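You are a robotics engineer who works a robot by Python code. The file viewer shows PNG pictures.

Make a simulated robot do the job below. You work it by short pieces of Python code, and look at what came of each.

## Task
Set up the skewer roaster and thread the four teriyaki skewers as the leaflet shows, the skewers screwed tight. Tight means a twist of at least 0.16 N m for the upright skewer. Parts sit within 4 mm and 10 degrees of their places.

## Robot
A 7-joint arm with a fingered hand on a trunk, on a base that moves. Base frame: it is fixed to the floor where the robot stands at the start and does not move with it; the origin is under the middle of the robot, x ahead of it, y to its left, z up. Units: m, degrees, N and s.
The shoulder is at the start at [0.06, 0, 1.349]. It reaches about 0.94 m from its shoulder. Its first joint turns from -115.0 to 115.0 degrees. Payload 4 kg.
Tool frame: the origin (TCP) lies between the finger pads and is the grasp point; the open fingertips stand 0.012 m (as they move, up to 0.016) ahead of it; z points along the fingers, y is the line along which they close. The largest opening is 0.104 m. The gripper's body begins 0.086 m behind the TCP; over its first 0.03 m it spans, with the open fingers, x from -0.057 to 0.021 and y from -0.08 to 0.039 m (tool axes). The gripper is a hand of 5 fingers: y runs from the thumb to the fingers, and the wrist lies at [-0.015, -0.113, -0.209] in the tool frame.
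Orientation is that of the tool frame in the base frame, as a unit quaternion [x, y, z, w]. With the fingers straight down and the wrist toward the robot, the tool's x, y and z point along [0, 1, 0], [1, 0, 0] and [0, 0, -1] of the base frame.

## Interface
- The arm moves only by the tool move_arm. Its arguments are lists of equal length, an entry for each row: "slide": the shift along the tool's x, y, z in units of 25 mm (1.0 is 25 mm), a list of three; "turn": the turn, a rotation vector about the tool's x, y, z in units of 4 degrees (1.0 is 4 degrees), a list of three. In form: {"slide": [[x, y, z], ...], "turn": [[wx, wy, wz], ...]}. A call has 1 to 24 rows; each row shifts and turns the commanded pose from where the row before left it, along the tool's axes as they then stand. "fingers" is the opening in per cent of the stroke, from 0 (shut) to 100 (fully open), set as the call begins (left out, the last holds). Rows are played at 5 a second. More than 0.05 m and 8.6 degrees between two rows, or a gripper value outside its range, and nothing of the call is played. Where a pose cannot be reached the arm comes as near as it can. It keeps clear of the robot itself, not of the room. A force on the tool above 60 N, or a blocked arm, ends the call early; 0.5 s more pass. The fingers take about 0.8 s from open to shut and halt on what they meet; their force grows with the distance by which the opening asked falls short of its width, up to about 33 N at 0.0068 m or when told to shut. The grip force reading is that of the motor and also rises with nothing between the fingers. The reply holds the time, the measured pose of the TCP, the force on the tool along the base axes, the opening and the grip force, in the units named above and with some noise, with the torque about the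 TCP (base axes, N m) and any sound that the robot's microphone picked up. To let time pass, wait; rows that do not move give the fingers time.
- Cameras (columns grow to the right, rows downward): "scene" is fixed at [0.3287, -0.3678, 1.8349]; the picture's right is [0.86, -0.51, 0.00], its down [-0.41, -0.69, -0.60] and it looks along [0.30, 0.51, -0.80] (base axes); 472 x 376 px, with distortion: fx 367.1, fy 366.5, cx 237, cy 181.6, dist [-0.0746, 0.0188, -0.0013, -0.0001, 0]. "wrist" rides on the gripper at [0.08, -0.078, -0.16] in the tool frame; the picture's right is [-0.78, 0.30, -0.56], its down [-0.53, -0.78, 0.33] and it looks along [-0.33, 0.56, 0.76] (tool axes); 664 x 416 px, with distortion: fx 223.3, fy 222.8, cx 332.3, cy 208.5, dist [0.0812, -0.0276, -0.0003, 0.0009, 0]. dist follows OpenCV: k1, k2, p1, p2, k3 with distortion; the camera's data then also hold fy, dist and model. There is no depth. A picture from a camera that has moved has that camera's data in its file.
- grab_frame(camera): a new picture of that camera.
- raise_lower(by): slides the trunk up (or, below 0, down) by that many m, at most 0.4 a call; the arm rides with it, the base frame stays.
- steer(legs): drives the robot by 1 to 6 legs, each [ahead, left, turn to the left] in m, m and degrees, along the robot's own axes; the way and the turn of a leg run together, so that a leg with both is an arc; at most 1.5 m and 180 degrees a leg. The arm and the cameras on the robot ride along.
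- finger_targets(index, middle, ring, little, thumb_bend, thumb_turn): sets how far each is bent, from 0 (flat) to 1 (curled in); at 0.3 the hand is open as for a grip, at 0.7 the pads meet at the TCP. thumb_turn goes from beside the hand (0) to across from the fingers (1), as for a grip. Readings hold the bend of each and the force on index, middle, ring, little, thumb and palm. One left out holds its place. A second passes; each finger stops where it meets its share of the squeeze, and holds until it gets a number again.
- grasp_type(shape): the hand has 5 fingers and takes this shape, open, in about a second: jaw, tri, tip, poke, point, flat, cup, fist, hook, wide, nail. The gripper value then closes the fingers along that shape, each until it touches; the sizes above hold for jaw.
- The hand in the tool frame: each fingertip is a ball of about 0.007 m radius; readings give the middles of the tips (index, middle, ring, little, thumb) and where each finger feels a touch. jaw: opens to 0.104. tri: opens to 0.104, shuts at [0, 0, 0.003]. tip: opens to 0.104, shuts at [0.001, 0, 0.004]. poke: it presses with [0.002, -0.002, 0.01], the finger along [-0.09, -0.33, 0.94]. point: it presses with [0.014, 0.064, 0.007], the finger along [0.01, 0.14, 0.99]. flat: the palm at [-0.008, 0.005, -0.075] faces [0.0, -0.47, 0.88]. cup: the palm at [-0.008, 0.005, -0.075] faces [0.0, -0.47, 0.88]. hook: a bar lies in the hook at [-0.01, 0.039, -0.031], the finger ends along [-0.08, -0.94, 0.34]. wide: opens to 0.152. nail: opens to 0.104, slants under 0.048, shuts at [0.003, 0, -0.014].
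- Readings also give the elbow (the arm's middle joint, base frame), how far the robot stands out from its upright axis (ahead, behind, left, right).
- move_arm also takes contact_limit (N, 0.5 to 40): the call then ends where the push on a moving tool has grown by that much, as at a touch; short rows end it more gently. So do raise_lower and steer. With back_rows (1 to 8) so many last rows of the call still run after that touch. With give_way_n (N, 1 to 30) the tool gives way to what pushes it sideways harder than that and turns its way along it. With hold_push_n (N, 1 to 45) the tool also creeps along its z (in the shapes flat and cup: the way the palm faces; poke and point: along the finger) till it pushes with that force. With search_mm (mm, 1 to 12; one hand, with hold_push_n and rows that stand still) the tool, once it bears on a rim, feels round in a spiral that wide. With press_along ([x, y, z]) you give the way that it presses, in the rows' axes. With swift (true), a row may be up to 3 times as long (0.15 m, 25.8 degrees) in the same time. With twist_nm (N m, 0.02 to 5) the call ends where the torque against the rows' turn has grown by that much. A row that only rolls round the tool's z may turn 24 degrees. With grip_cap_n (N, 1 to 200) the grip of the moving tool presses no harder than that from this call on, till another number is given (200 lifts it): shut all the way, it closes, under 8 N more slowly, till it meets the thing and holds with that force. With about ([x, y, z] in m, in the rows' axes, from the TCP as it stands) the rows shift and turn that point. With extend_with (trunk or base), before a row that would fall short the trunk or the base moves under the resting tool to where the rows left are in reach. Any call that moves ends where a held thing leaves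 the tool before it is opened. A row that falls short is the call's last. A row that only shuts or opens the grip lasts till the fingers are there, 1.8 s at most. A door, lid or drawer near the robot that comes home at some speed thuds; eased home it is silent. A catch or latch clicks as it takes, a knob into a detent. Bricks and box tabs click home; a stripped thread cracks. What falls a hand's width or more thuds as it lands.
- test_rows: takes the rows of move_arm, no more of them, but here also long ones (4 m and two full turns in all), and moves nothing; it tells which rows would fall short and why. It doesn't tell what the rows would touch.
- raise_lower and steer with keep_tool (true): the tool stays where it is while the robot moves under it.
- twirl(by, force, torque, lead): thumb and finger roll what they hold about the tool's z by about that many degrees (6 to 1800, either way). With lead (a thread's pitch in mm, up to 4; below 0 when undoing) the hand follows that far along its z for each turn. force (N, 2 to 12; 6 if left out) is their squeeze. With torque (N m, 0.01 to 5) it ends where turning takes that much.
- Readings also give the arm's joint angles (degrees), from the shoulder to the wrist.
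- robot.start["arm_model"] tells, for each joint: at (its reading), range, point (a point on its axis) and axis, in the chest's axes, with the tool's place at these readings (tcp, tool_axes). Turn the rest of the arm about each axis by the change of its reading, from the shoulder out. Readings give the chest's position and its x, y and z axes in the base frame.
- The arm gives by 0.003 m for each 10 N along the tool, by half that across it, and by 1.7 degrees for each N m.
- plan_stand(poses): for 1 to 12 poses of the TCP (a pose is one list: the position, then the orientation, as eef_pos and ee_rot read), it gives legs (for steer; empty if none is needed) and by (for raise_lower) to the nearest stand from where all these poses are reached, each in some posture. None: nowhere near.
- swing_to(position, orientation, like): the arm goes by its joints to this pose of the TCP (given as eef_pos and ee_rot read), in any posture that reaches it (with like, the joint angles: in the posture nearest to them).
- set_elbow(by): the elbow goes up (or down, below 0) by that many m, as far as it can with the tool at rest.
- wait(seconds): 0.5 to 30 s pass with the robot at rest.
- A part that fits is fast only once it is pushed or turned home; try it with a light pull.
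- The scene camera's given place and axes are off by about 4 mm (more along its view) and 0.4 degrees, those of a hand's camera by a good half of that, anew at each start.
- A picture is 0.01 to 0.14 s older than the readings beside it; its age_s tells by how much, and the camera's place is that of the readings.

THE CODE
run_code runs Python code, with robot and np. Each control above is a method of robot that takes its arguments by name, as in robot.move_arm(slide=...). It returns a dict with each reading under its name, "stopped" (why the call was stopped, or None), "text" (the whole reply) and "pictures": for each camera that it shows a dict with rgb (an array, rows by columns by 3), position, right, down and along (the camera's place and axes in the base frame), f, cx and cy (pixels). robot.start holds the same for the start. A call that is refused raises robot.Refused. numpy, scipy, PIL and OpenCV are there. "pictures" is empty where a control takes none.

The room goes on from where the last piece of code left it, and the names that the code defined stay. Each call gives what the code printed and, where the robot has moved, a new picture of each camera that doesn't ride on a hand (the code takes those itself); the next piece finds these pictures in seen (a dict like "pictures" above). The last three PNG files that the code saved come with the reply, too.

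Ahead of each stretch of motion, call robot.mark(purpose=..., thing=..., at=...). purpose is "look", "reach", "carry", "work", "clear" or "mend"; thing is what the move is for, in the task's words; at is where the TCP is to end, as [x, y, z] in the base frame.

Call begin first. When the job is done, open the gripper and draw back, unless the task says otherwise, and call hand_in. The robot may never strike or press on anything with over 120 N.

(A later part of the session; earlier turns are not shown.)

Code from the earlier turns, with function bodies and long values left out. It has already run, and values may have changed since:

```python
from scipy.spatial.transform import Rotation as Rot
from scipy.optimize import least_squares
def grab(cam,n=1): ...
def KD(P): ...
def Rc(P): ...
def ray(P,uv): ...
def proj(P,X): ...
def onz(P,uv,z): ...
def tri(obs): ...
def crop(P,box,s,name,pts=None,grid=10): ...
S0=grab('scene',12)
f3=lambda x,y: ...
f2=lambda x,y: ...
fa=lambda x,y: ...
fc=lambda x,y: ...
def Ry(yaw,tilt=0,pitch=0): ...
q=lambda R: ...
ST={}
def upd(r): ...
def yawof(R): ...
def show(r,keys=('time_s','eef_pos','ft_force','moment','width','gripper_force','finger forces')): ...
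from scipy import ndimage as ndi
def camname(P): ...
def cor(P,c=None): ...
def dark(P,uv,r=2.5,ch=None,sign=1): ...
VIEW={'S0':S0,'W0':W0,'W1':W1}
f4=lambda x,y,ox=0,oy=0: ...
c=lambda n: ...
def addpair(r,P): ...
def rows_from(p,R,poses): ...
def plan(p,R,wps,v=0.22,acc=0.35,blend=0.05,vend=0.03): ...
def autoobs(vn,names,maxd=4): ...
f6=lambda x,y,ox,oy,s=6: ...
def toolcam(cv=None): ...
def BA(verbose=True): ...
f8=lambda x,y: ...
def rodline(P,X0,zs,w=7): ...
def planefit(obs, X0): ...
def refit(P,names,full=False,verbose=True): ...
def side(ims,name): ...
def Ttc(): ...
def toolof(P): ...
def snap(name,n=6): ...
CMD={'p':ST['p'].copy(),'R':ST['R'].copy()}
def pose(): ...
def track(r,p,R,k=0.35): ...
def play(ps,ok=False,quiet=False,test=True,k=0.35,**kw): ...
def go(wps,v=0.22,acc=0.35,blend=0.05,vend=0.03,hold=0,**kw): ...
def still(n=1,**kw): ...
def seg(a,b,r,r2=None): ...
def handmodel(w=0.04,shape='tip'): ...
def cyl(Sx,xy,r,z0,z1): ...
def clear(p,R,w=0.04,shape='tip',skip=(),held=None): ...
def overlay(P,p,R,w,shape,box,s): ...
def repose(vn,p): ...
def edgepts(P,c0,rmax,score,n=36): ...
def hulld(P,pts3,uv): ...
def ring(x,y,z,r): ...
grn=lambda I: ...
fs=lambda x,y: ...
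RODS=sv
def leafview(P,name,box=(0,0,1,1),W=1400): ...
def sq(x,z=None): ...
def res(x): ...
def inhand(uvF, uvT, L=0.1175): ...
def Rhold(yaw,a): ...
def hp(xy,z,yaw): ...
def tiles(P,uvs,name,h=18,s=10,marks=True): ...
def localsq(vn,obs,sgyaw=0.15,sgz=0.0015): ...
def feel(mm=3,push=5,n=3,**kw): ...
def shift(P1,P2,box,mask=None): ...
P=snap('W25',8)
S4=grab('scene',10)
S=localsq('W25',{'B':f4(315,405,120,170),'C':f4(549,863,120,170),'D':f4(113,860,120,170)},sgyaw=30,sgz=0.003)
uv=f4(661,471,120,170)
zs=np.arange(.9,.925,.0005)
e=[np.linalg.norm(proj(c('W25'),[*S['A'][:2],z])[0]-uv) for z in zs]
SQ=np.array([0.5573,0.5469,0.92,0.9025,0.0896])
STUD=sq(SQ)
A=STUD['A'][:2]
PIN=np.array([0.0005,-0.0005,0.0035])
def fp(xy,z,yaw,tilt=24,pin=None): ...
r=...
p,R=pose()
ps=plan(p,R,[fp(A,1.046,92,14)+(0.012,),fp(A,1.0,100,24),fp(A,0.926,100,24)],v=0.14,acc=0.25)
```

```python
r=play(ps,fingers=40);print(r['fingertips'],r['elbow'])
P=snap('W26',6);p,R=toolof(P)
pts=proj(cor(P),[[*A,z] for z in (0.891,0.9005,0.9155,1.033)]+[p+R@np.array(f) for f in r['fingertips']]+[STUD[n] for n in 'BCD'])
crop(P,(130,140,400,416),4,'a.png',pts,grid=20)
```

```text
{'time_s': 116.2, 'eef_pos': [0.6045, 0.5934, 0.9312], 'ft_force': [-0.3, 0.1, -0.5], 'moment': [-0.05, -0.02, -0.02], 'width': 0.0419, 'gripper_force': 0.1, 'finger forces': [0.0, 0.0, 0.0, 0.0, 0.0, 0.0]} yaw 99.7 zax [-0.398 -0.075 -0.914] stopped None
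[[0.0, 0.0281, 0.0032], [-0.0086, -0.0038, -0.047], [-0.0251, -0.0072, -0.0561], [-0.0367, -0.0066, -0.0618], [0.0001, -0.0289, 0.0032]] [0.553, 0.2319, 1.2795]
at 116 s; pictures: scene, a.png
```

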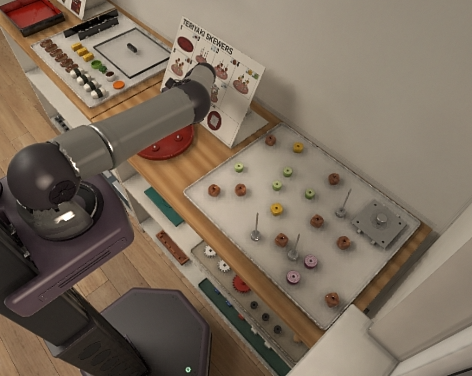

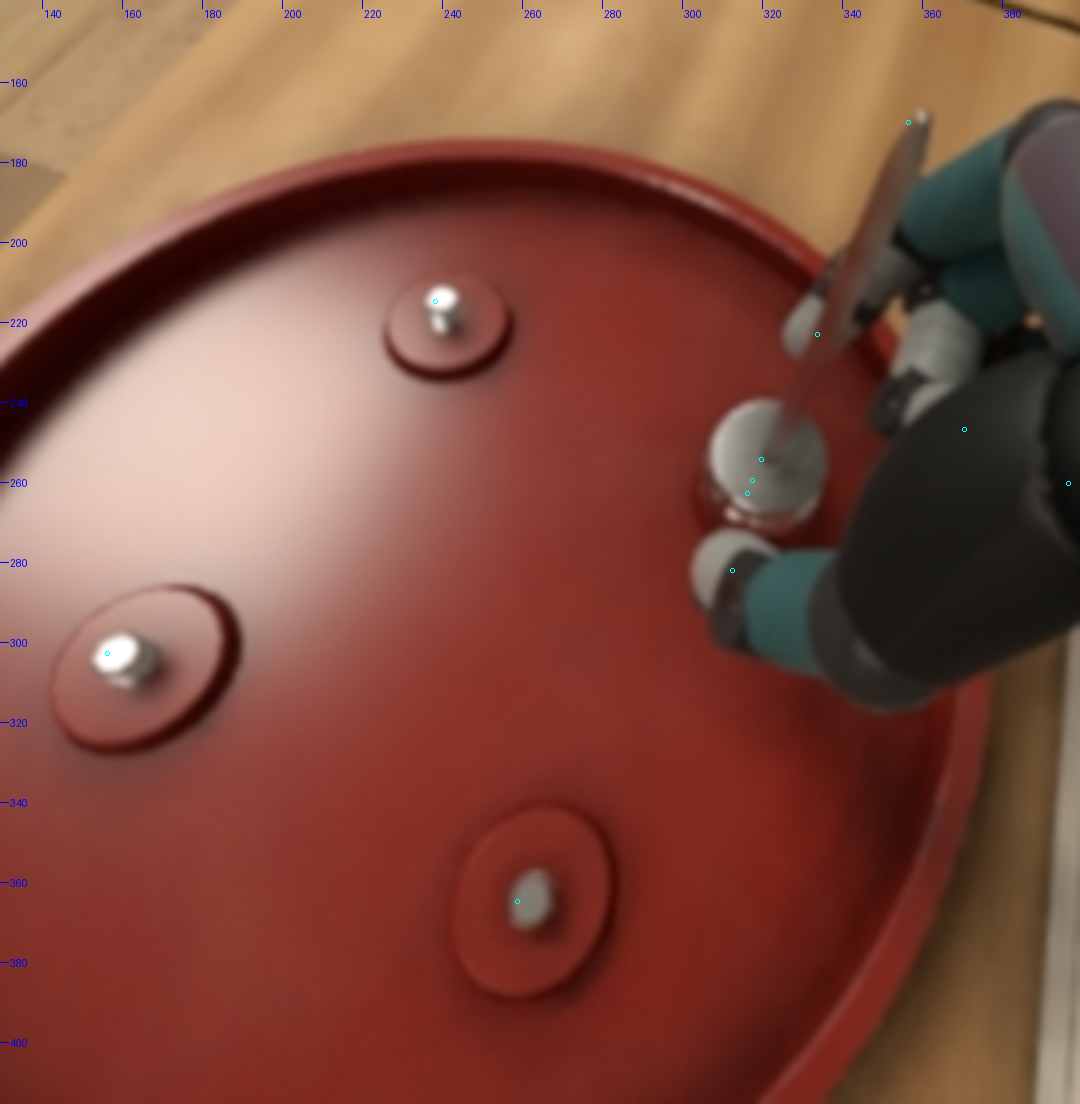

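```python
S=localsq('W26',{'B':f4(442,299,130,140),'C':f4(531,899,130,140),'D':f4(116,653,130,140)},sgyaw=1,sgz=0.003);print(S['A'])
p,R=toolof(VIEW['W26'])
dz=S['A'][2]-0.9025
Fc=onz(c('W26'),f4(769,458,130,140),0.9155+dz);print(Fc,onz(c('W26'),f4(922,117,130,140),1.033+dz))
def rel(target_p,target_R=None):
    """a target given in the frame of the last reading, as a target for the command"""
    return np.array(target_p)+CMD['p']-ST['p'],(CMD['R'] if target_R is None else target_R)
tp,R1=fp((Fc[:2]+S['A'][:2])/2,0.908+dz,100)
r=go([rel(tp,R1)],v=0.06,acc=0.15,test=False,fingers=35)
r=still(2,fingers=0,grip_cap_n=16);print(r['fingertips'],r.get('touch'),r['mean force'])
P=snap('W27',6);p,R=toolof(P)
pts=proj(cor(P),[[*Fc[:2],z+dz] for z in (0.891,0.9005,0.9155,1.033)]+[p+R@np.array(f) for f in r['fingertips']]+[S[n] for n in 'BCD'])
crop(P,(130,110,410,416),4,'a.png',pts,grid=20)
```

```text
[0.5591 0.5481 1.2518 0.904 ] [-0.3 -0.2 -0.1  0.2  0.3 -0.   0.3  0.5]
[0.6029 0.5938 0.904 ]
[0.6029 0.593  0.917 ] [0.6026 0.5926 1.0345]
{'time_s': 117.2, 'eef_pos': [0.6036, 0.5938, 0.9096], 'ft_force': [-0.6, -0.2, -0.7], 'moment': [0.02, 0.03, -0.01], 'width': 0.0347, 'gripper_force': 0.0, 'finger forces': [0.1, 0.0, 0.0, 0.0, 0.1, 0.1]} yaw 99.7 zax [-0.398 -0.075 -0.914] stopped None
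{'time_s': 118.7, 'eef_pos': [0.6031, 0.5948, 0.9125], 'ft_force': [-0.6, 2.4, 0.3], 'moment': [0.03, -0.02, -0.01], 'width': 0.0199, 'gripper_force': 15.7, 'finger forces': [16.2, 0.1, 0.0, 0.0, 13.7, 0.0]} yaw 99.7 zax [-0.4   -0.073 -0.914] stopped None
[[0.0009, 0.0182, 0.0046], [-0.0079, -0.0041, -0.0523], [-0.0246, -0.0076, -0.0603], [-0.0357, -0.0089, -0.0661], [0.0001, -0.0176, 0.0034]] [[-0.0004, 0.014, 0.0035], None, None, None, [-0.0002, -0.0128, 0.0039]] [-0.34, 1.32, -0.06]
at 119 s; pictures: scene, a.png
```

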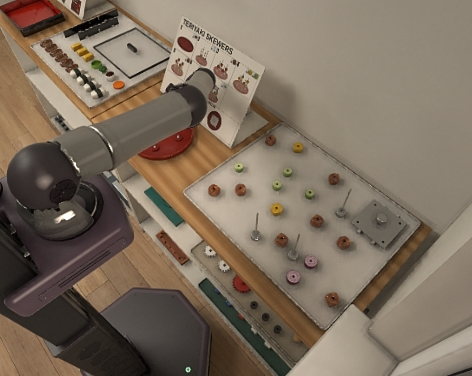

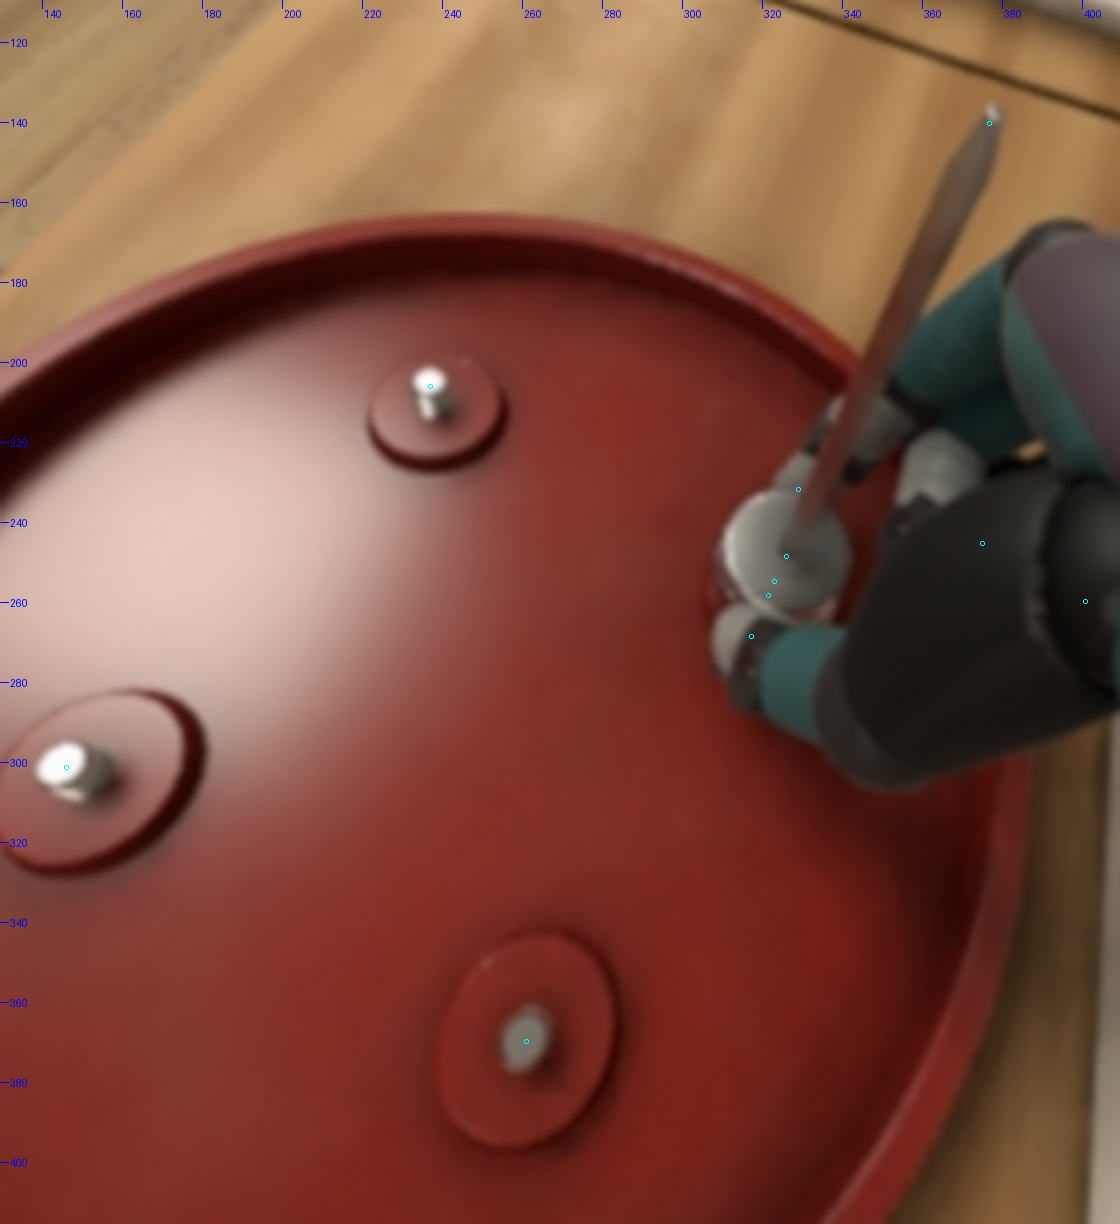

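```python
def track(r,p,R,k=0.15):
    upd(r)
    if r['stopped'] or np.linalg.norm(p-ST['p'])>0.005: k=1
    CMD['p']=p+k*(ST['p']-p); CMD['R']=R@Rot.from_rotvec(k*Rot.from_matrix(R.T@ST['R']).as_rotvec()).as_matrix()
def play(ps,ok=False,quiet=False,test=True,k=None,**kw):
    p,R=pose(); sl,tu=rows_from(p,R,ps); assert len(sl)<=24,len(sl)
    if test:
        t=robot.test_rows(slide=sl,turn=tu)
        if test=='only': print(len(sl),t['text'].split('\n')[0]); return t
        if 'every row is in reach' not in t['text']: raise RuntimeError(t['text'])
    r=robot.move_arm(slide=sl,turn=tu,**kw); print('   cmd',ps[-1][0],'err mm',((np.array(r['eef_pos'])-ps[-1][0])*1000).round(1)) if not quiet else None
    track(r,*ps[-1],k=k if k is not None else (0.3 if 'mean force' in r else 0.12))
    if not quiet: show(r)
    if r['stopped'] and not ok: raise RuntimeError(r['text'])
    return r
def still(n=1,**kw): return play([pose()]*n,test=False,**kw)
CMD['p']=ST['p'].copy()
p,R=pose()
robot.mark(purpose='mend',thing='skewer roaster',at=[0.588,0.616,0.912])
ax=p+R@np.array([0.0005,0.0003,0.0038])
d=np.array([0.5863,0.6160,0])-[ax[0],ax[1],0]
r=go([(p+d,R)],v=0.04,acc=0.08,hold=2,test=False,contact_limit=12);print(r['fingertips'],r.get('touch'),r['mean force'])
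P=snap('W28',6)
crop(P,(130,110,410,416),4,'a.png',grid=20)
```

```text
cmd [0.5883 0.6161 0.9125] err mm [ 0.4 -2.1 -3. ]
{'time_s': 120.2, 'eef_pos': [0.5887, 0.614, 0.9095], 'ft_force': [3.3, -4.1, 1.8], 'moment': [-0.05, 0.0, 0.05], 'width': 0.0203, 'gripper_force': 16.0, 'finger forces': [13.0, 0.0, 0.1, 0.0, 17.3, 0.1]} yaw 99.9 zax [-0.394 -0.079 -0.916] stopped None
[[0.0002, 0.0141, 0.0039], [-0.0079, -0.0026, -0.0589], [-0.0252, -0.0044, -0.0657], [-0.0374, -0.0054, -0.0719], [0.0004, -0.022, 0.0028]] [[0.0007, 0.01, 0.0045], None, None, None, [0.0004, -0.017, 0.0031]] [3.05, -4.04, 0.96]
at 120 s; pictures: scene, a.png
```

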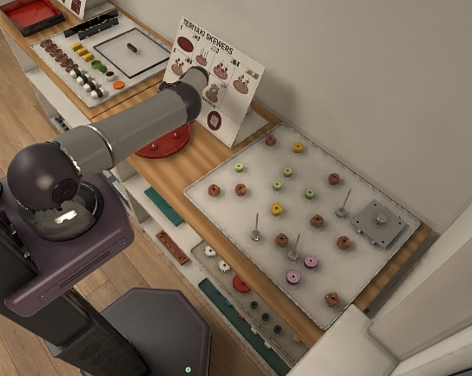

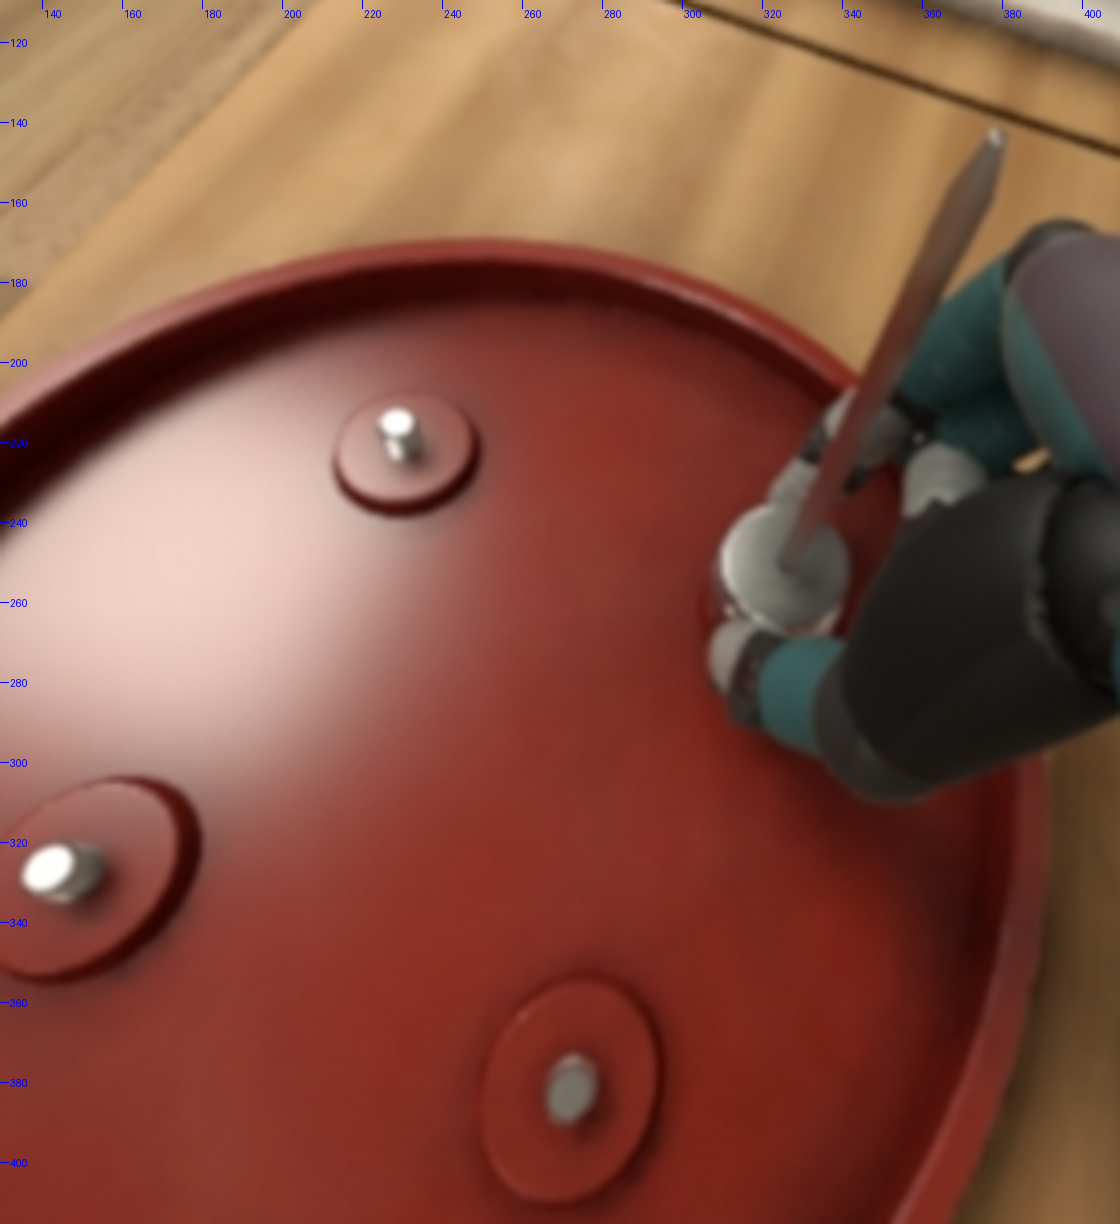

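```python
def axisnow():
    r=ST['r'];f=np.array(r['fingertips']);m=(f[0]+f[4])/2
    return ST['p']+ST['R']@m
def arc(y0,y1,step=8.3):
    d=abs(y1-y0);n=int(np.ceil(d/step+1)) if d>step else 1
    if n==1: return [y1]
    w=np.ones(n);w[0]=w[-1]=0.5
    return list(y0+(y1-y0)*np.cumsum(w)/w.sum())
def stroke(y1,dz=-0.0005,step=8.3,hold=0,dxy=None,**kw):
    p,R=pose();y0=yawof(R)
    m=np.array(ST['r']['fingertips']);m=(m[0]+m[4])/2
    off=ST['R']@(m-PIN);off[2]=0
    cen=p+R@PIN+(off if dxy is None else np.array([*dxy,0]))
    ys=arc(y0,y1,step);ps=[]
    for i,y in enumerate(ys):
        Rn=Rot.from_euler('z',y-y0,degrees=True).as_matrix()@R
        ps.append((cen+[0,0,dz*(i+1)/len(ys)]-Rn@PIN,Rn))
    r=play(ps+[ps[-1]]*hold,ok=True,**kw);print('   tips',r['fingertips'][0],r['fingertips'][4],r.get('touch'),r.get('sound'))
    return r
PIN=np.array([0.0005,-0.0005,0.0035])
S=localsq('W28',{'B':f4(397,423,130,110),'C':f4(570,1094,130,110),'D':f4(48,868,130,110)},sgyaw=30,sgz=0.003);print(S['A'],axisnow())
def tipz(vn,uv,xy):
    zs=np.arange(1.01,1.045,.0001);U=proj(c(vn),np.c_[np.tile(xy,(len(zs),1)),zs]);e=np.linalg.norm(U-uv,axis=1);return zs[np.argmin(e)],e.min()
print('tip',tipz('W28',f4(996,136,130,110),S['A'][:2]),S['A'][2])
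robot.mark(purpose='work',thing='skewer',at=[0.587,0.613,0.910])
r=stroke(-78,twist_nm=0.15);print(r['text'])
P=snap('W29',6)
crop(P,(0,0,664,416),2,'a.png',proj(cor(P),list(S.values())+[[*S['A'][:2],1.033]]),grid=50)
```

```text
[0.5508 0.56   7.1755 0.9033] [-0.1 -0.3 -0.2  0.1  0.3  0.1  0.2  0.3]
[0.5896 0.6101 0.9033] [0.5878 0.6098 0.9066]
tip (np.float64(1.0326999999999975), np.float64(1.2853738485931647)) 0.9032796561716311
   cmd [0.5858 0.6104 0.9111] err mm [ 0.7 -0.1 -1.4]
{'time_s': 125.6, 'eef_pos': [0.5865, 0.6103, 0.9097], 'ft_force': [4.2, 2.2, 0.4], 'moment': [-0.04, -0.04, 0.06], 'width': 0.0198, 'gripper_force': 15.8, 'finger forces': [14.7, 0.0, 0.1, 0.1, 15.5, 0.1]} yaw -78.0 zax [ 0.396  0.091 -0.914] stopped None
   tips [0.0006, 0.0178, 0.0042] [0.002, -0.0191, 0.0033] [[0.0008, 0.0131, 0.004], None, None, None, [0.0022, -0.0143, 0.0034]] None
time_s: 125.6
eef_pos: [0.5865, 0.6103, 0.9097]
ee_rot: [0.973, 0.102, 0.206, -0.025]
ft_force: [4.2, 2.2, 0.4]
moment: [-0.04, -0.04, 0.06]
width: 0.0198
gripper_force: 15.8
shape: tip
bend: [0.62, 1.0, 1.0, 1.0, 0.61, 1.0]
finger forces: [14.7, 0.0, 0.1, 0.1, 15.5, 0.1]
fingertips: [[0.0006, 0.0178, 0.0042], [-0.0079, -0.0026, -0.0589], [-0.0252, -0.0044, -0.0657], [-0.0374, -0.0054, -0.0719], [0.002, -0.0191, 0.0033]]
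touch: [[0.0008, 0.0131, 0.004], -, -, -, [0.0022, -0.0143, 0.0034]]
joint angles: [-47.2, 98.6, 32.7, 31.6, 107.6, -86.2, -3.5]
elbow: [0.4098, 0.4126, 1.2948]
joints allow a turn about the tool's z of: [190.0, -180.0]
trunk travel left (down, up): [-0.927, 0.063]
robot x, y, heading: [0.1746, 0.0999, 11.9]
stands out: [0.521, 0.276, 0.579, 0.276]
chest position: [0.1764, 0.1066, 1.3477]
chest axes: [[0.9784, 0.2068, -0.0022], [-0.2068, 0.9784, -0.0026], [0.0016, 0.003, 1.0]]
at 126 s; pictures: scene, a.png
```

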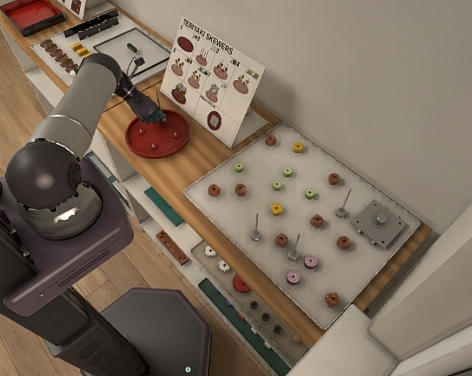

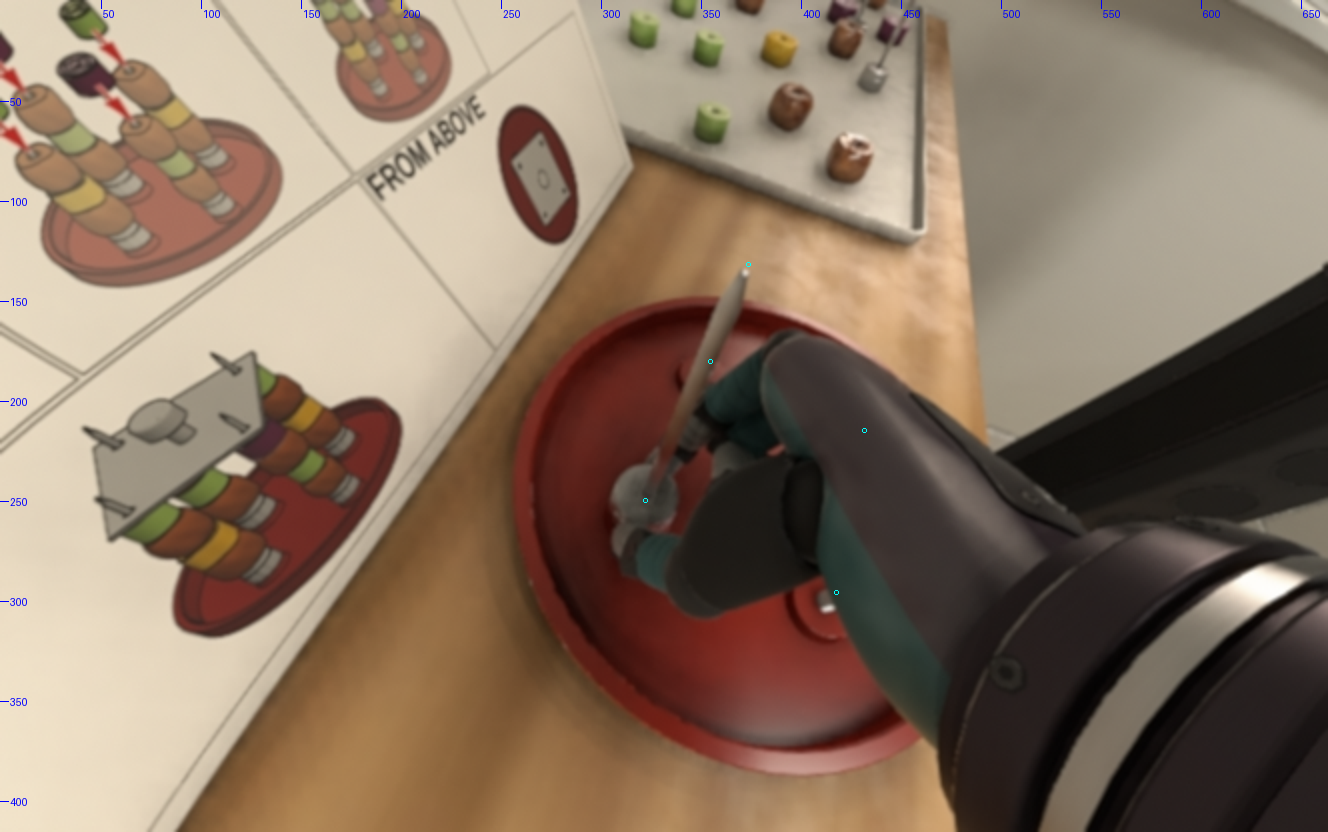

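```python
def back(y1,xy,z,fingers=38,step=8.4,**kw):
    p,R=pose();y0=yawof(R);c0=p+R@PIN;c1=np.array([xy[0],xy[1],z])
    ys=arc(y0,y1,step);ps=[(p,R)] if len(ys)<24 else []
    for i,y in enumerate(ys):
        Rn=Ry(y,24);t=min(1,(i+1)/6)
        ps.append((c0+(c1-c0)*t-Rn@PIN,Rn))
    return play(ps,fingers=fingers,**kw)
ax=axisnow();print(ax)
r=back(100,ax[:2],(pose()[0]+pose()[1]@PIN)[2]-0.0005)
P=snap('W30',6)
crop(P,(130,110,410,416),4,'a.png',grid=20)
```

```text
[0.589  0.6115 0.9068]
   cmd [0.5908 0.6123 0.9104] err mm [-1.4  0.3 -0.3]
{'time_s': 132.4, 'eef_pos': [0.5894, 0.6126, 0.9101], 'ft_force': [0.7, -0.6, 0.5], 'moment': [0.01, -0.01, -0.05], 'width': 0.0401, 'gripper_force': 0.1, 'finger forces': [0.1, 0.1, 0.0, 0.0, 0.0, 0.1]} yaw 100.1 zax [-0.402 -0.075 -0.913] stopped None
at 132 s; pictures: scene, a.png
```

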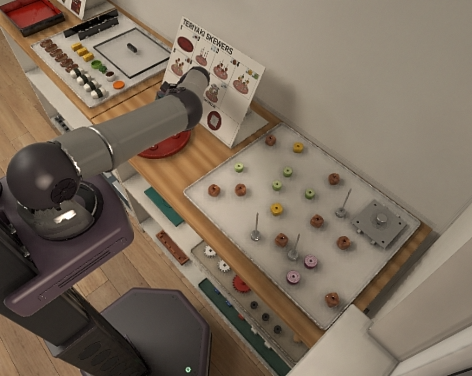

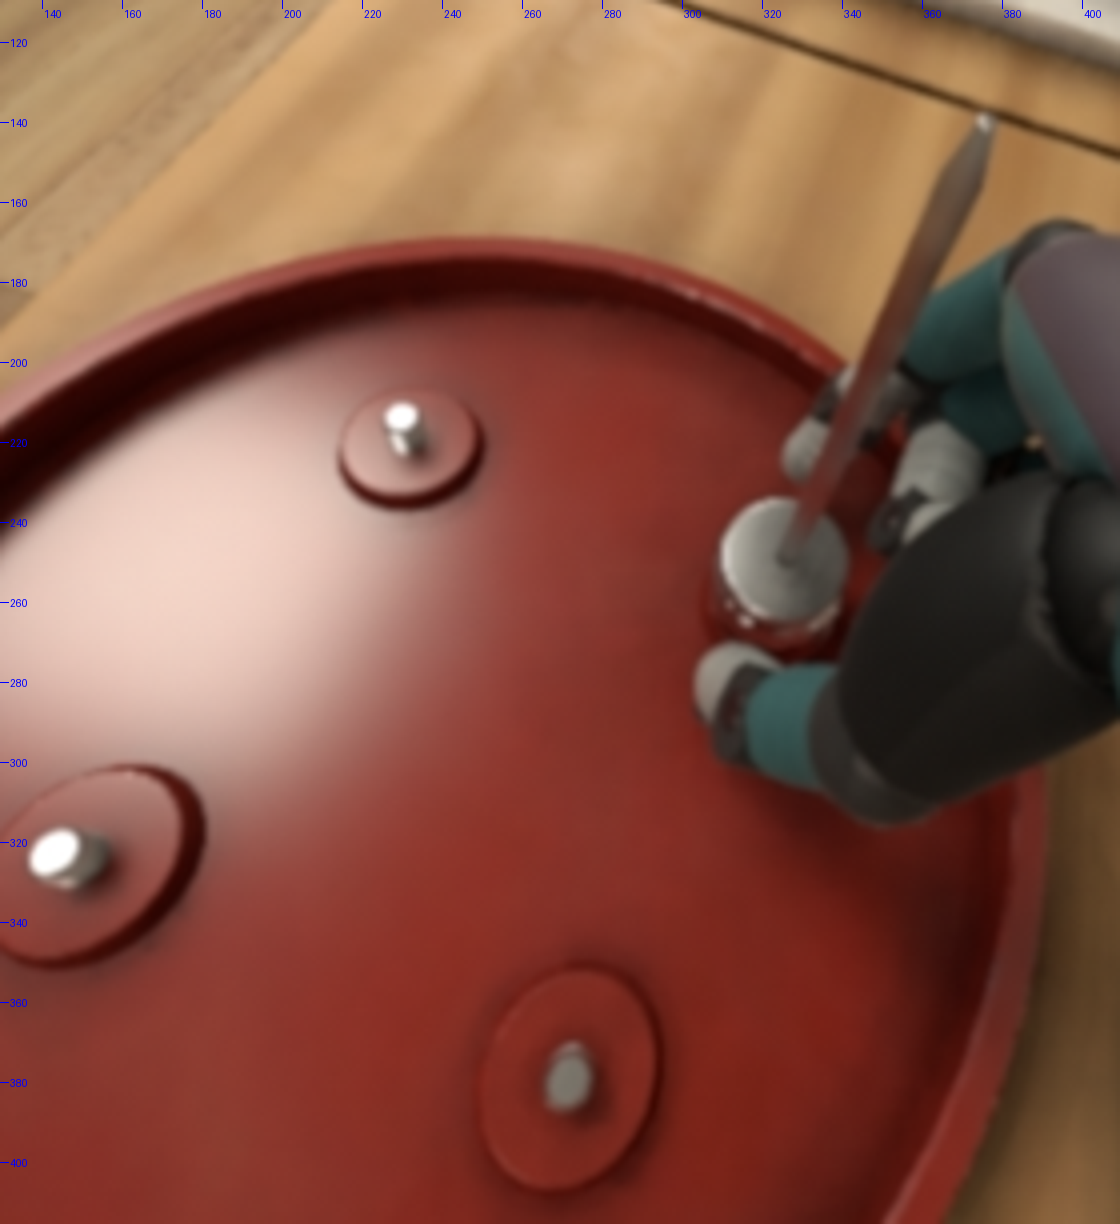

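```python
def bright(P,uv,r): return dark(P,uv,r,2,-1)
def height(vn,studs,uvT,uvF,me='A'):
    # square and skewer together, in this picture alone
    def res(x):
        S=sq(np.r_[x[:4],SQ[4]])
        return np.concatenate([(proj(c(vn),S[n])[0]-np.array(uv))/.3 for n,uv in studs.items()]+[(proj(c(vn),S[me]+[x[5],x[6],x[4]])[0]-uvT)/.5,(proj(c(vn),S[me]+[0,0,x[4]-0.1175])[0]-uvF)/.5,[x[5]/.0004,x[6]/.0004]])
    s=least_squares(res,[*SQ[:4],0.13,0,0],x_scale=[.001,.001,1,.001,.001,.001,.001]);print(vn,s.x,s.fun.round(1));return s.x
for vn,b,cc,d,t,f,o in [('W26',(442,299),(531,899),(116,653),(922,117),(769,458),140),('W27',(429,381),(526,1043),(61,763),(992,113),(787,552),110),('W28',(397,423),(570,1094),(48,868),(996,136),(784,565),110),('W30',(401,416),(568,1082),(54,852),(985,121),(784,558),110)]:
    P=VIEW[vn];x=height(vn,{'B':f4(*b,130,o),'C':f4(*cc,130,o),'D':f4(*d,130,o)},bright(P,f4(*t,130,o),2.5),f4(*f,130,o))
side([crop(VIEW[v],(295,215,355,285),7,None) for v in('W28','W30')]+[crop(VIEW['W26'],(295,215,355,285),7,None)],'a.png')
```

```text
W26 [ 0.559   0.548   1.2742  0.9039  0.1294 -0.0004  0.0001] [-0.5 -0.1 -0.3 -0.   0.2  0.1  0.4  0.4  0.3 -0.7 -0.9  0.2]
W27 [ 0.5592  0.5482  1.1936  0.9064  0.1285 -0.0003 -0.    ] [ 0.5 -0.2 -0.6 -1.1 -0.4  1.   0.3  0.2  0.8  0.2 -0.8 -0. ]
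W28 [ 0.5507  0.56    7.2236  0.9031  0.1294 -0.0004  0.    ] [-0.7 -0.1 -0.4 -0.5  0.1  0.2  0.4  0.2  0.9  0.2 -0.9  0. ]
W30 [ 0.5507  0.56    7.0842  0.9037  0.1288 -0.0005 -0.0001] [-0.1  0.6 -0.2 -1.2 -0.7  0.2  0.5  0.2  0.9  0.8 -1.2 -0.2]
at 132 s; pictures: a.png
```

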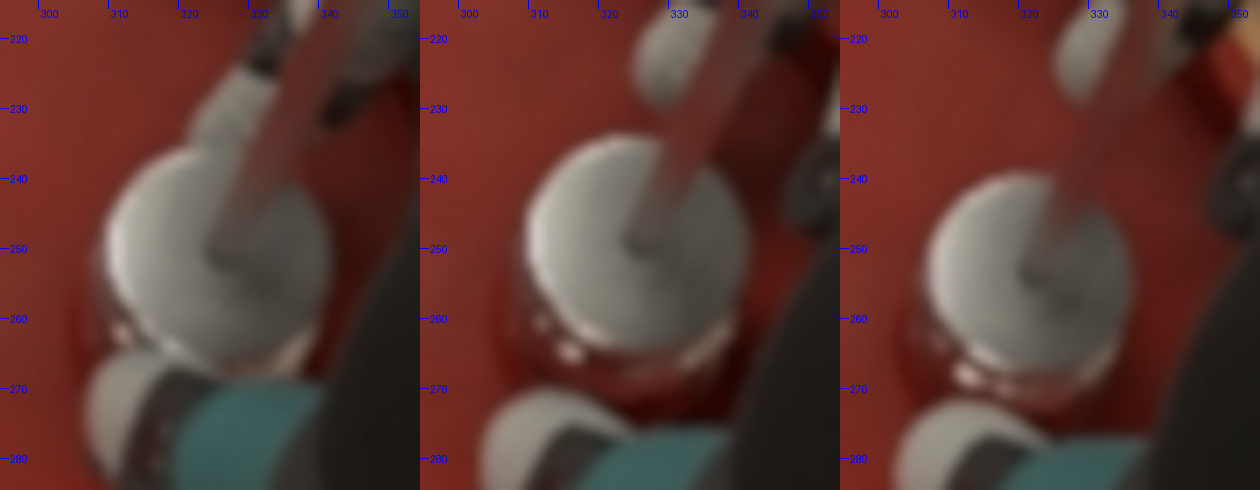

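```python
x=[0.5507,0.56,7.0842,0.9037,0.0896];S=sq(np.array(x))
ims=[]
for n in 'BCD':
    uv=proj(c('W30'),S[n]-[0,0,.008])[0];u,v=int(uv[0]),int(uv[1])
    pts=np.vstack([proj(c('W30'),ring(*S[n][:2],S[n][2]-0.009,0.016)[::2]),proj(c('W30'),ring(*S[n][:2],S[n][2]-0.009,0.004)[::4]),proj(c('W30'),ring(*S[n][:2],S[n][2],0.004)[::4])])
    ims.append(crop(VIEW['W30'],(u-32,v-32,u+32,v+32),7,None,pts))
side(ims,'a.png')
crop(VIEW['W29'],(0,150,230,330),6,'b.png',grid=0)
```

```text
at 132 s; pictures: a.png, b.png
```

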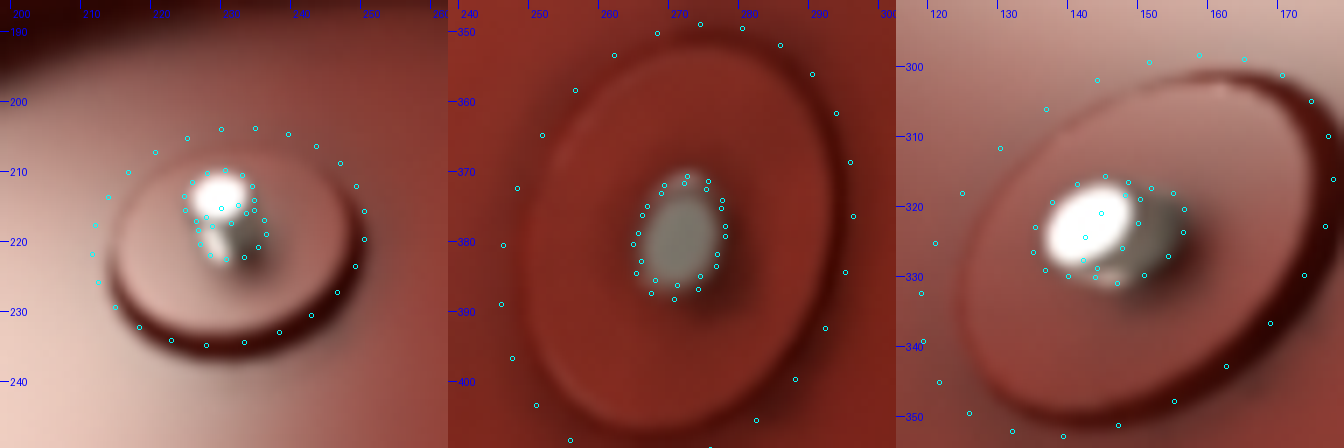

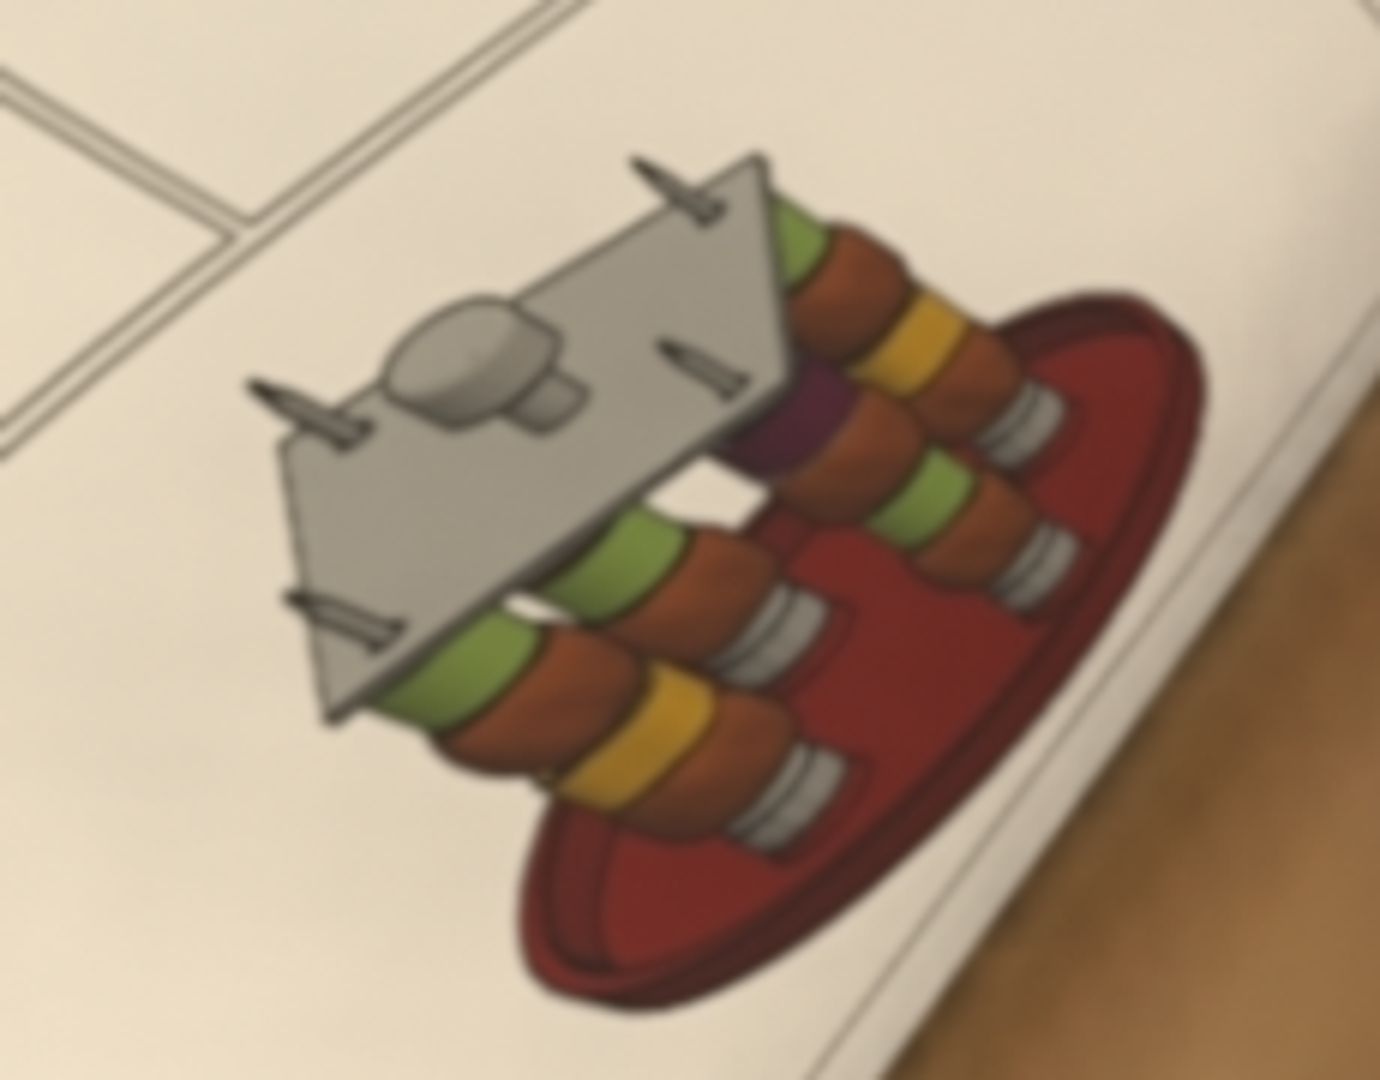

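```python
def fitframe(vn,S0_,me,h0,others):
    """stud tops and the skewer's tip and foot, found near their predicted places"""
    P=VIEW[vn];Q=c(vn);st={}
    for n in others:
        uv=proj(Q,S0_[n])[0]
        if not(10<uv[0]<654 and 10<uv[1]<406): continue
        e=np.linalg.norm(proj(Q,ring(*S0_[n],0.004))-uv,axis=1).max()
        st[n]=bright(P,uv,e*1.7)
    return st
def footc(P,X):
    """centre of the foot's top face, from its far outline against the red dish"""
    Q=cor(P);I=P['rgb'].astype(float);g=(I[...,1]+I[...,2])/(I[...,0]+20);g=ndi.gaussian_filter(g,0.6)
    X=np.array(X,float)
    for it in range(3):
        c0=proj(Q,X)[0];U=proj(Q,ring(*X,0.0132));pts=[]
        for u in U:
            d=u-c0;a=np.degrees(np.arctan2(-d[1],d[0]))%360
            if not(a<35 or 100<a<175 or a>335): continue
            s=np.arange(0.65,1.4,.01);v=ndi.map_coordinates(g,[c0[1]+s*d[1],c0[0]+s*d[0]],order=1);dv=-np.gradient(ndi.gaussian_filter1d(v,2));k=np.argmax(dv)
            if v[:10].mean()-v[-10:].mean()>0.3: pts.append(onz(Q,c0+s[k]*d,X[2])[:2])
        pts=np.array(pts);s=least_squares(lambda x:np.r_[np.linalg.norm(pts-x[:2],axis=1)-x[2],(x[2]-0.0135)*2],[*X[:2],.0135],loss='soft_l1',f_scale=.0003,x_scale=.001);X[:2]=s.x[:2]
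    return X,s.x[2],len(pts)
for vn,X_ in (('W26',[0.6029,0.593,0.917]),('W30',[0.5895,0.6101,0.915])): print(footc(VIEW[vn],X_))
AXA=np.array([0.5895,0.6101])
def cstroke(xy,z,y1,dz=-0.002,step=8.4,tw=0.15,cap=16):
    p,R=pose();y0=yawof(R);c0=p+R@PIN;c1=np.array([xy[0],xy[1],z])
    if np.linalg.norm((c1-c0)[:2])>0.0015 or abs(c1[2]-c0[2])>0.0015:
        play([(c1-R@PIN,R)],test=False,quiet=True);p,R=pose();c0=p+R@PIN
    ys=arc(y0,y1,step);ps=[(p,R)]
    for i,y in enumerate(ys):
        Rn=Ry(y,24);t=min(1,(i+1)/3)
        ps.append((c0+(c1-c0)*t+[0,0,dz*(0.6*t+0.4*(i+1)/len(ys))]-Rn@PIN,Rn))
    r=play(ps,ok=True,fingers=0,grip_cap_n=cap,twist_nm=tw);print('   tips',r['fingertips'][0],r['fingertips'][4],r.get('touch'),[l for l in r['text'].split('\n') if 'sound' in l or 'hear' in l])
    return r
r=cstroke(AXA,0.9072,-80)
```

```text
(array([0.6023, 0.5934, 0.917 ]), np.float64(0.013641411346980185), 18)
(array([0.589 , 0.6107, 0.915 ]), np.float64(0.01352480424943307), 18)
   cmd [0.5877 0.6093 0.9082] err mm [ 0.3 -0.2  0.6]
{'time_s': 139.2, 'eef_pos': [0.588, 0.6091, 0.9088], 'ft_force': [-0.8, -0.1, 1.9], 'moment': [-0.06, -0.04, -0.01], 'width': 0.0172, 'gripper_force': 16.5, 'finger forces': [16.1, 0.0, 0.0, 0.0, 16.3, 0.0]} yaw -79.8 zax [ 0.394  0.073 -0.916] stopped None
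   tips [-0.0001, 0.0171, 0.0048] [-0.0004, -0.0197, 0.0035] [[-0.0001, 0.0121, 0.0043], None, None, None, [0.0001, -0.0151, 0.0039]] []
at 139 s; pictures: scene
```

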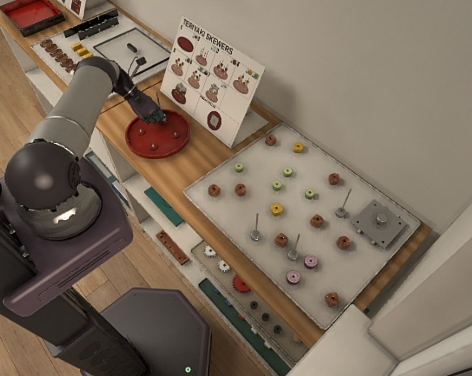

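```python
def gauge(vn,me,others,X,tipz0):
    P=VIEW[vn];S_=sq(SQ)
    st=fitframe(vn,S_,me,0,others)
    Fc,rad,n=footc(P,X)
    uvT=proj(c(vn),[*Fc[:2],tipz0])[0];uvT=bright(P,uvT,6);uvT=bright(P,uvT,2.5)
    x=height(vn,st,uvT,proj(c(vn),Fc)[0],me)
    return x,Fc,uvT
SQ=np.array([0.5507,0.56,7.1,0.9035,0.0896]);STUD=sq(SQ)
r=back(100,AXA,0.9068)
P=snap('W31',6)
x,Fc,uvT=gauge('W31','A','BCD',[*AXA,0.9145],1.032);print(Fc)
x,Fc,uvT=gauge('W30','A','BCD',[*AXA,0.9145],1.032);print(Fc)
side([crop(VIEW[v],(290,120,400,290),5,None) for v in('W30','W31')],'a.png')
```

```text
cmd [0.5913 0.6109 0.9098] err mm [2.3 1.2 0.2]
{'time_s': 145.3, 'eef_pos': [0.5936, 0.6121, 0.91], 'ft_force': [0.7, 0.2, -1.0], 'moment': [-0.02, 0.03, 0.02], 'width': 0.0404, 'gripper_force': 0.0, 'finger forces': [0.0, 0.1, 0.0, 0.1, 0.0, 0.0]} yaw 99.8 zax [-0.406 -0.068 -0.911] stopped None
W31 [ 0.552   0.5614  7.2348  0.9029  0.1285 -0.     -0.0002] [-0.7 -0.5 -0.1 -0.1  0.5  0.1  0.2 -0.3 -0.3  1.4 -0.1 -0.4]
[0.5906 0.6118 0.9145]
W30 [ 0.5504  0.5601  7.2025  0.9029  0.1296 -0.0001 -0.0002] [-0.5 -0.6 -0.3 -0.3  0.5  0.3  0.3 -0.2 -0.3  1.4 -0.3 -0.4]
[0.589  0.6109 0.9145]
at 145 s; pictures: scene, a.png
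```

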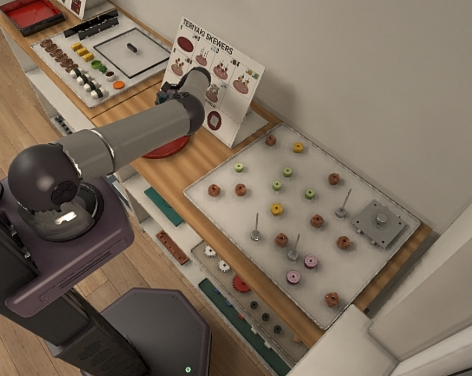

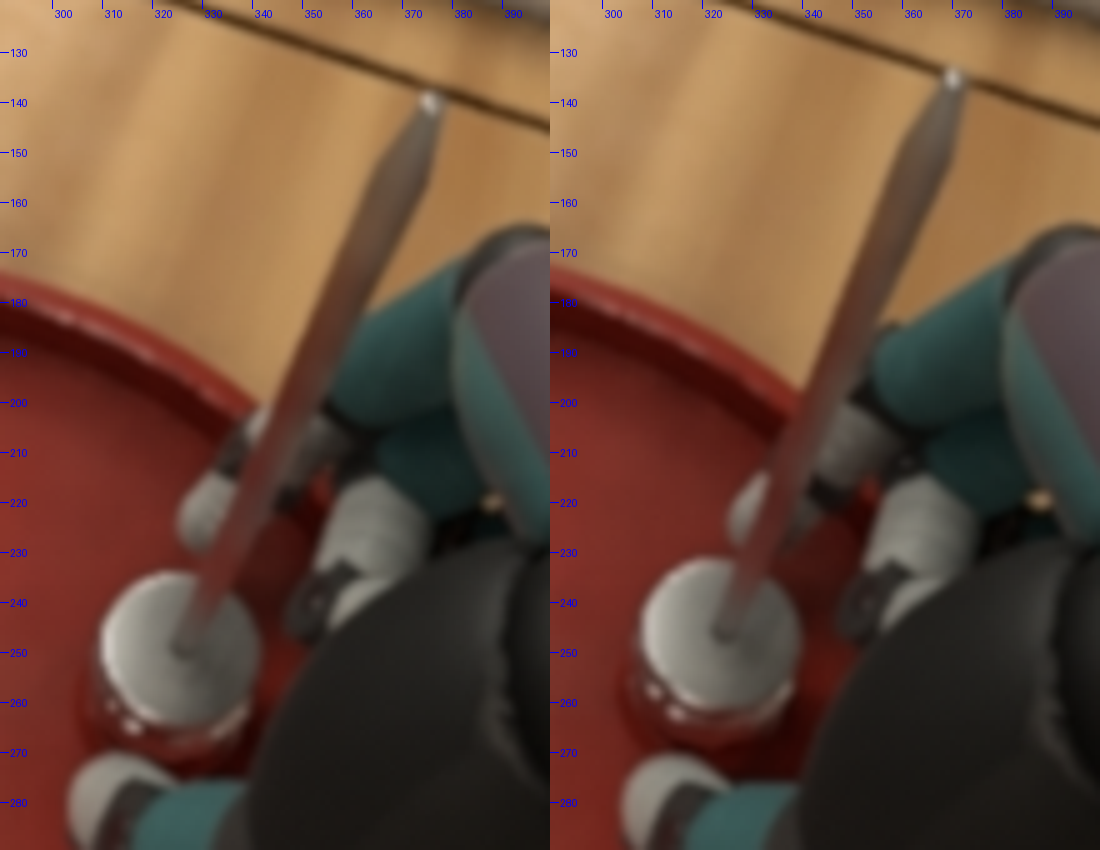

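```python
def cstroke(xy,z,y1,dz=-0.002,step=8.4,tw=0.13,cap=16):
    p,R=pose();y0=yawof(R);c0=p+R@PIN;c1=np.array([xy[0],xy[1],z])
    ys=arc(y0,y1,step);ps=[(p,R)]
    for i,y in enumerate(ys):
        Rn=Ry(y,24);t=min(1,(i+1)/3)
        ps.append((c0+(c1-c0)*t+[0,0,dz*(0.5*t+0.5*(i+1)/len(ys))]-Rn@PIN,Rn))
    r=play(ps,ok=True,fingers=0,grip_cap_n=cap,twist_nm=tw,quiet=True)
    print('  stroke to %.0f'%yawof(ST['R']),r['eef_pos'],'F',r['ft_force'],'M',r['moment'],'tips',r['fingertips'][0],r['fingertips'][4],'w',r['width'],r['stopped'],[l for l in r['text'].split('\n') if l.split(':')[0] not in KEYS0])
    return r
KEYS0=set(l.split(':')[0] for l in ST['r']['text'].split('\n'))|{'touch','mean force'}
NV=[32]
def cycle(me,others,y0,y1,n):
    global AXA,HH
    for i in range(n):
        zp=0.9030+HH-0.1175-0.0068
        r=cstroke(AXA,zp,y1)
        if r['stopped'] or r['width']<0.012: return r
        r=back(y0,AXA,zp-0.001,quiet=True)
        vn='W%d'%NV[0];NV[0]+=1;snap(vn,5)
        x,Fc,uvT=gauge(vn,me,others,[*AXA,0.903+HH-0.1175-.001],0.903+HH-.001)
        e=(ST['p']-CMD['p'])[:2];m=Fc[:2]-0.33*e;print('   axis',m,'err',e*1000,'height %.4f'%x[4])
        if np.linalg.norm(m-AXA)>0.004: raise RuntimeError('axis moved')
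        AXA=AXA+0.5*(m-AXA);HH=0.5*(HH-0.001)+0.5*x[4] if abs(x[4]-HH+0.001)<0.002 else HH-0.001
        SQ[:3]=0.5*SQ[:3]+0.5*x[:3]
    return r
AXA=np.array([0.5896,0.6108]);HH=0.1283
r=cycle('A','BCD',100,-80,4)
crop(VIEW['W%d'%(NV[0]-1)],(130,110,410,416),3,'a.png',grid=20)
```

```text
stroke to -80 [0.5878, 0.6096, 0.9086] F [-2.6, -0.9, 0.6] M [-0.03, 0.04, 0.03] tips [0.0006, 0.0169, 0.0035] [-0.0005, -0.0184, 0.0029] w 0.0197 None []
W32 [ 0.5513  0.5611  7.3127  0.9025  0.1278  0.0001 -0.0001] [-0.7 -0.6 -0.   0.3  0.7 -0.1 -0.  -0.3 -0.4  1.1  0.3 -0.3]
   axis [0.5895 0.6114] err [1.1748 1.2153] height 0.1278
  stroke to -80 [0.5853, 0.6092, 0.907] F [-3.4, -1.8, 1.1] M [0.0, -0.03, 0.02] tips [0.0055, 0.0169, 0.0053] [0.0037, -0.0205, 0.003] w 0.0179 None []
W33 [ 0.551   0.5599  7.314   0.9041  0.1273 -0.     -0.0002] [-0.5 -0.8 -0.2 -0.2  0.6  0.3  0.2 -0.4 -0.4  1.8 -0.  -0.5]
   axis [0.5891 0.6119] err [ 0.9415 -0.964 ] height 0.1273
  stroke to -80 [0.5869, 0.6111, 0.91] F [0.9, -1.5, 3.4] M [-0.03, -0.01, 0.03] tips [0.0001, 0.0169, 0.0042] [0.0036, -0.019, 0.0021] w 0.0218 None []
W34 [ 0.55    0.5601  7.2346  0.9037  0.1269  0.0002 -0.0002] [-0.4 -0.9 -0.2 -0.   0.7  0.4 -0.  -0.5 -0.4  1.8  0.4 -0.5]
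   axis [0.5884 0.6123] err [ 0.3399 -1.6113] height 0.1269
  stroke to -80 [0.5878, 0.6077, 0.9109] F [-5.3, 1.0, 4.2] M [-0.01, 0.0, 0.03] tips [0.0018, 0.015, 0.0044] [-0.0008, -0.0197, 0.0035] w 0.019 None []
W35 [ 0.5508  0.5612  7.367   0.9035  0.1265 -0.     -0.0001] [-0.7 -1.1 -0.4  0.2  1.   0.3  0.1 -0.2 -0.3  1.  -0.  -0.3]
   axis [0.5895 0.6117] err [-0.3814  2.2701] height 0.1265
at 198 s; pictures: scene, a.png
```

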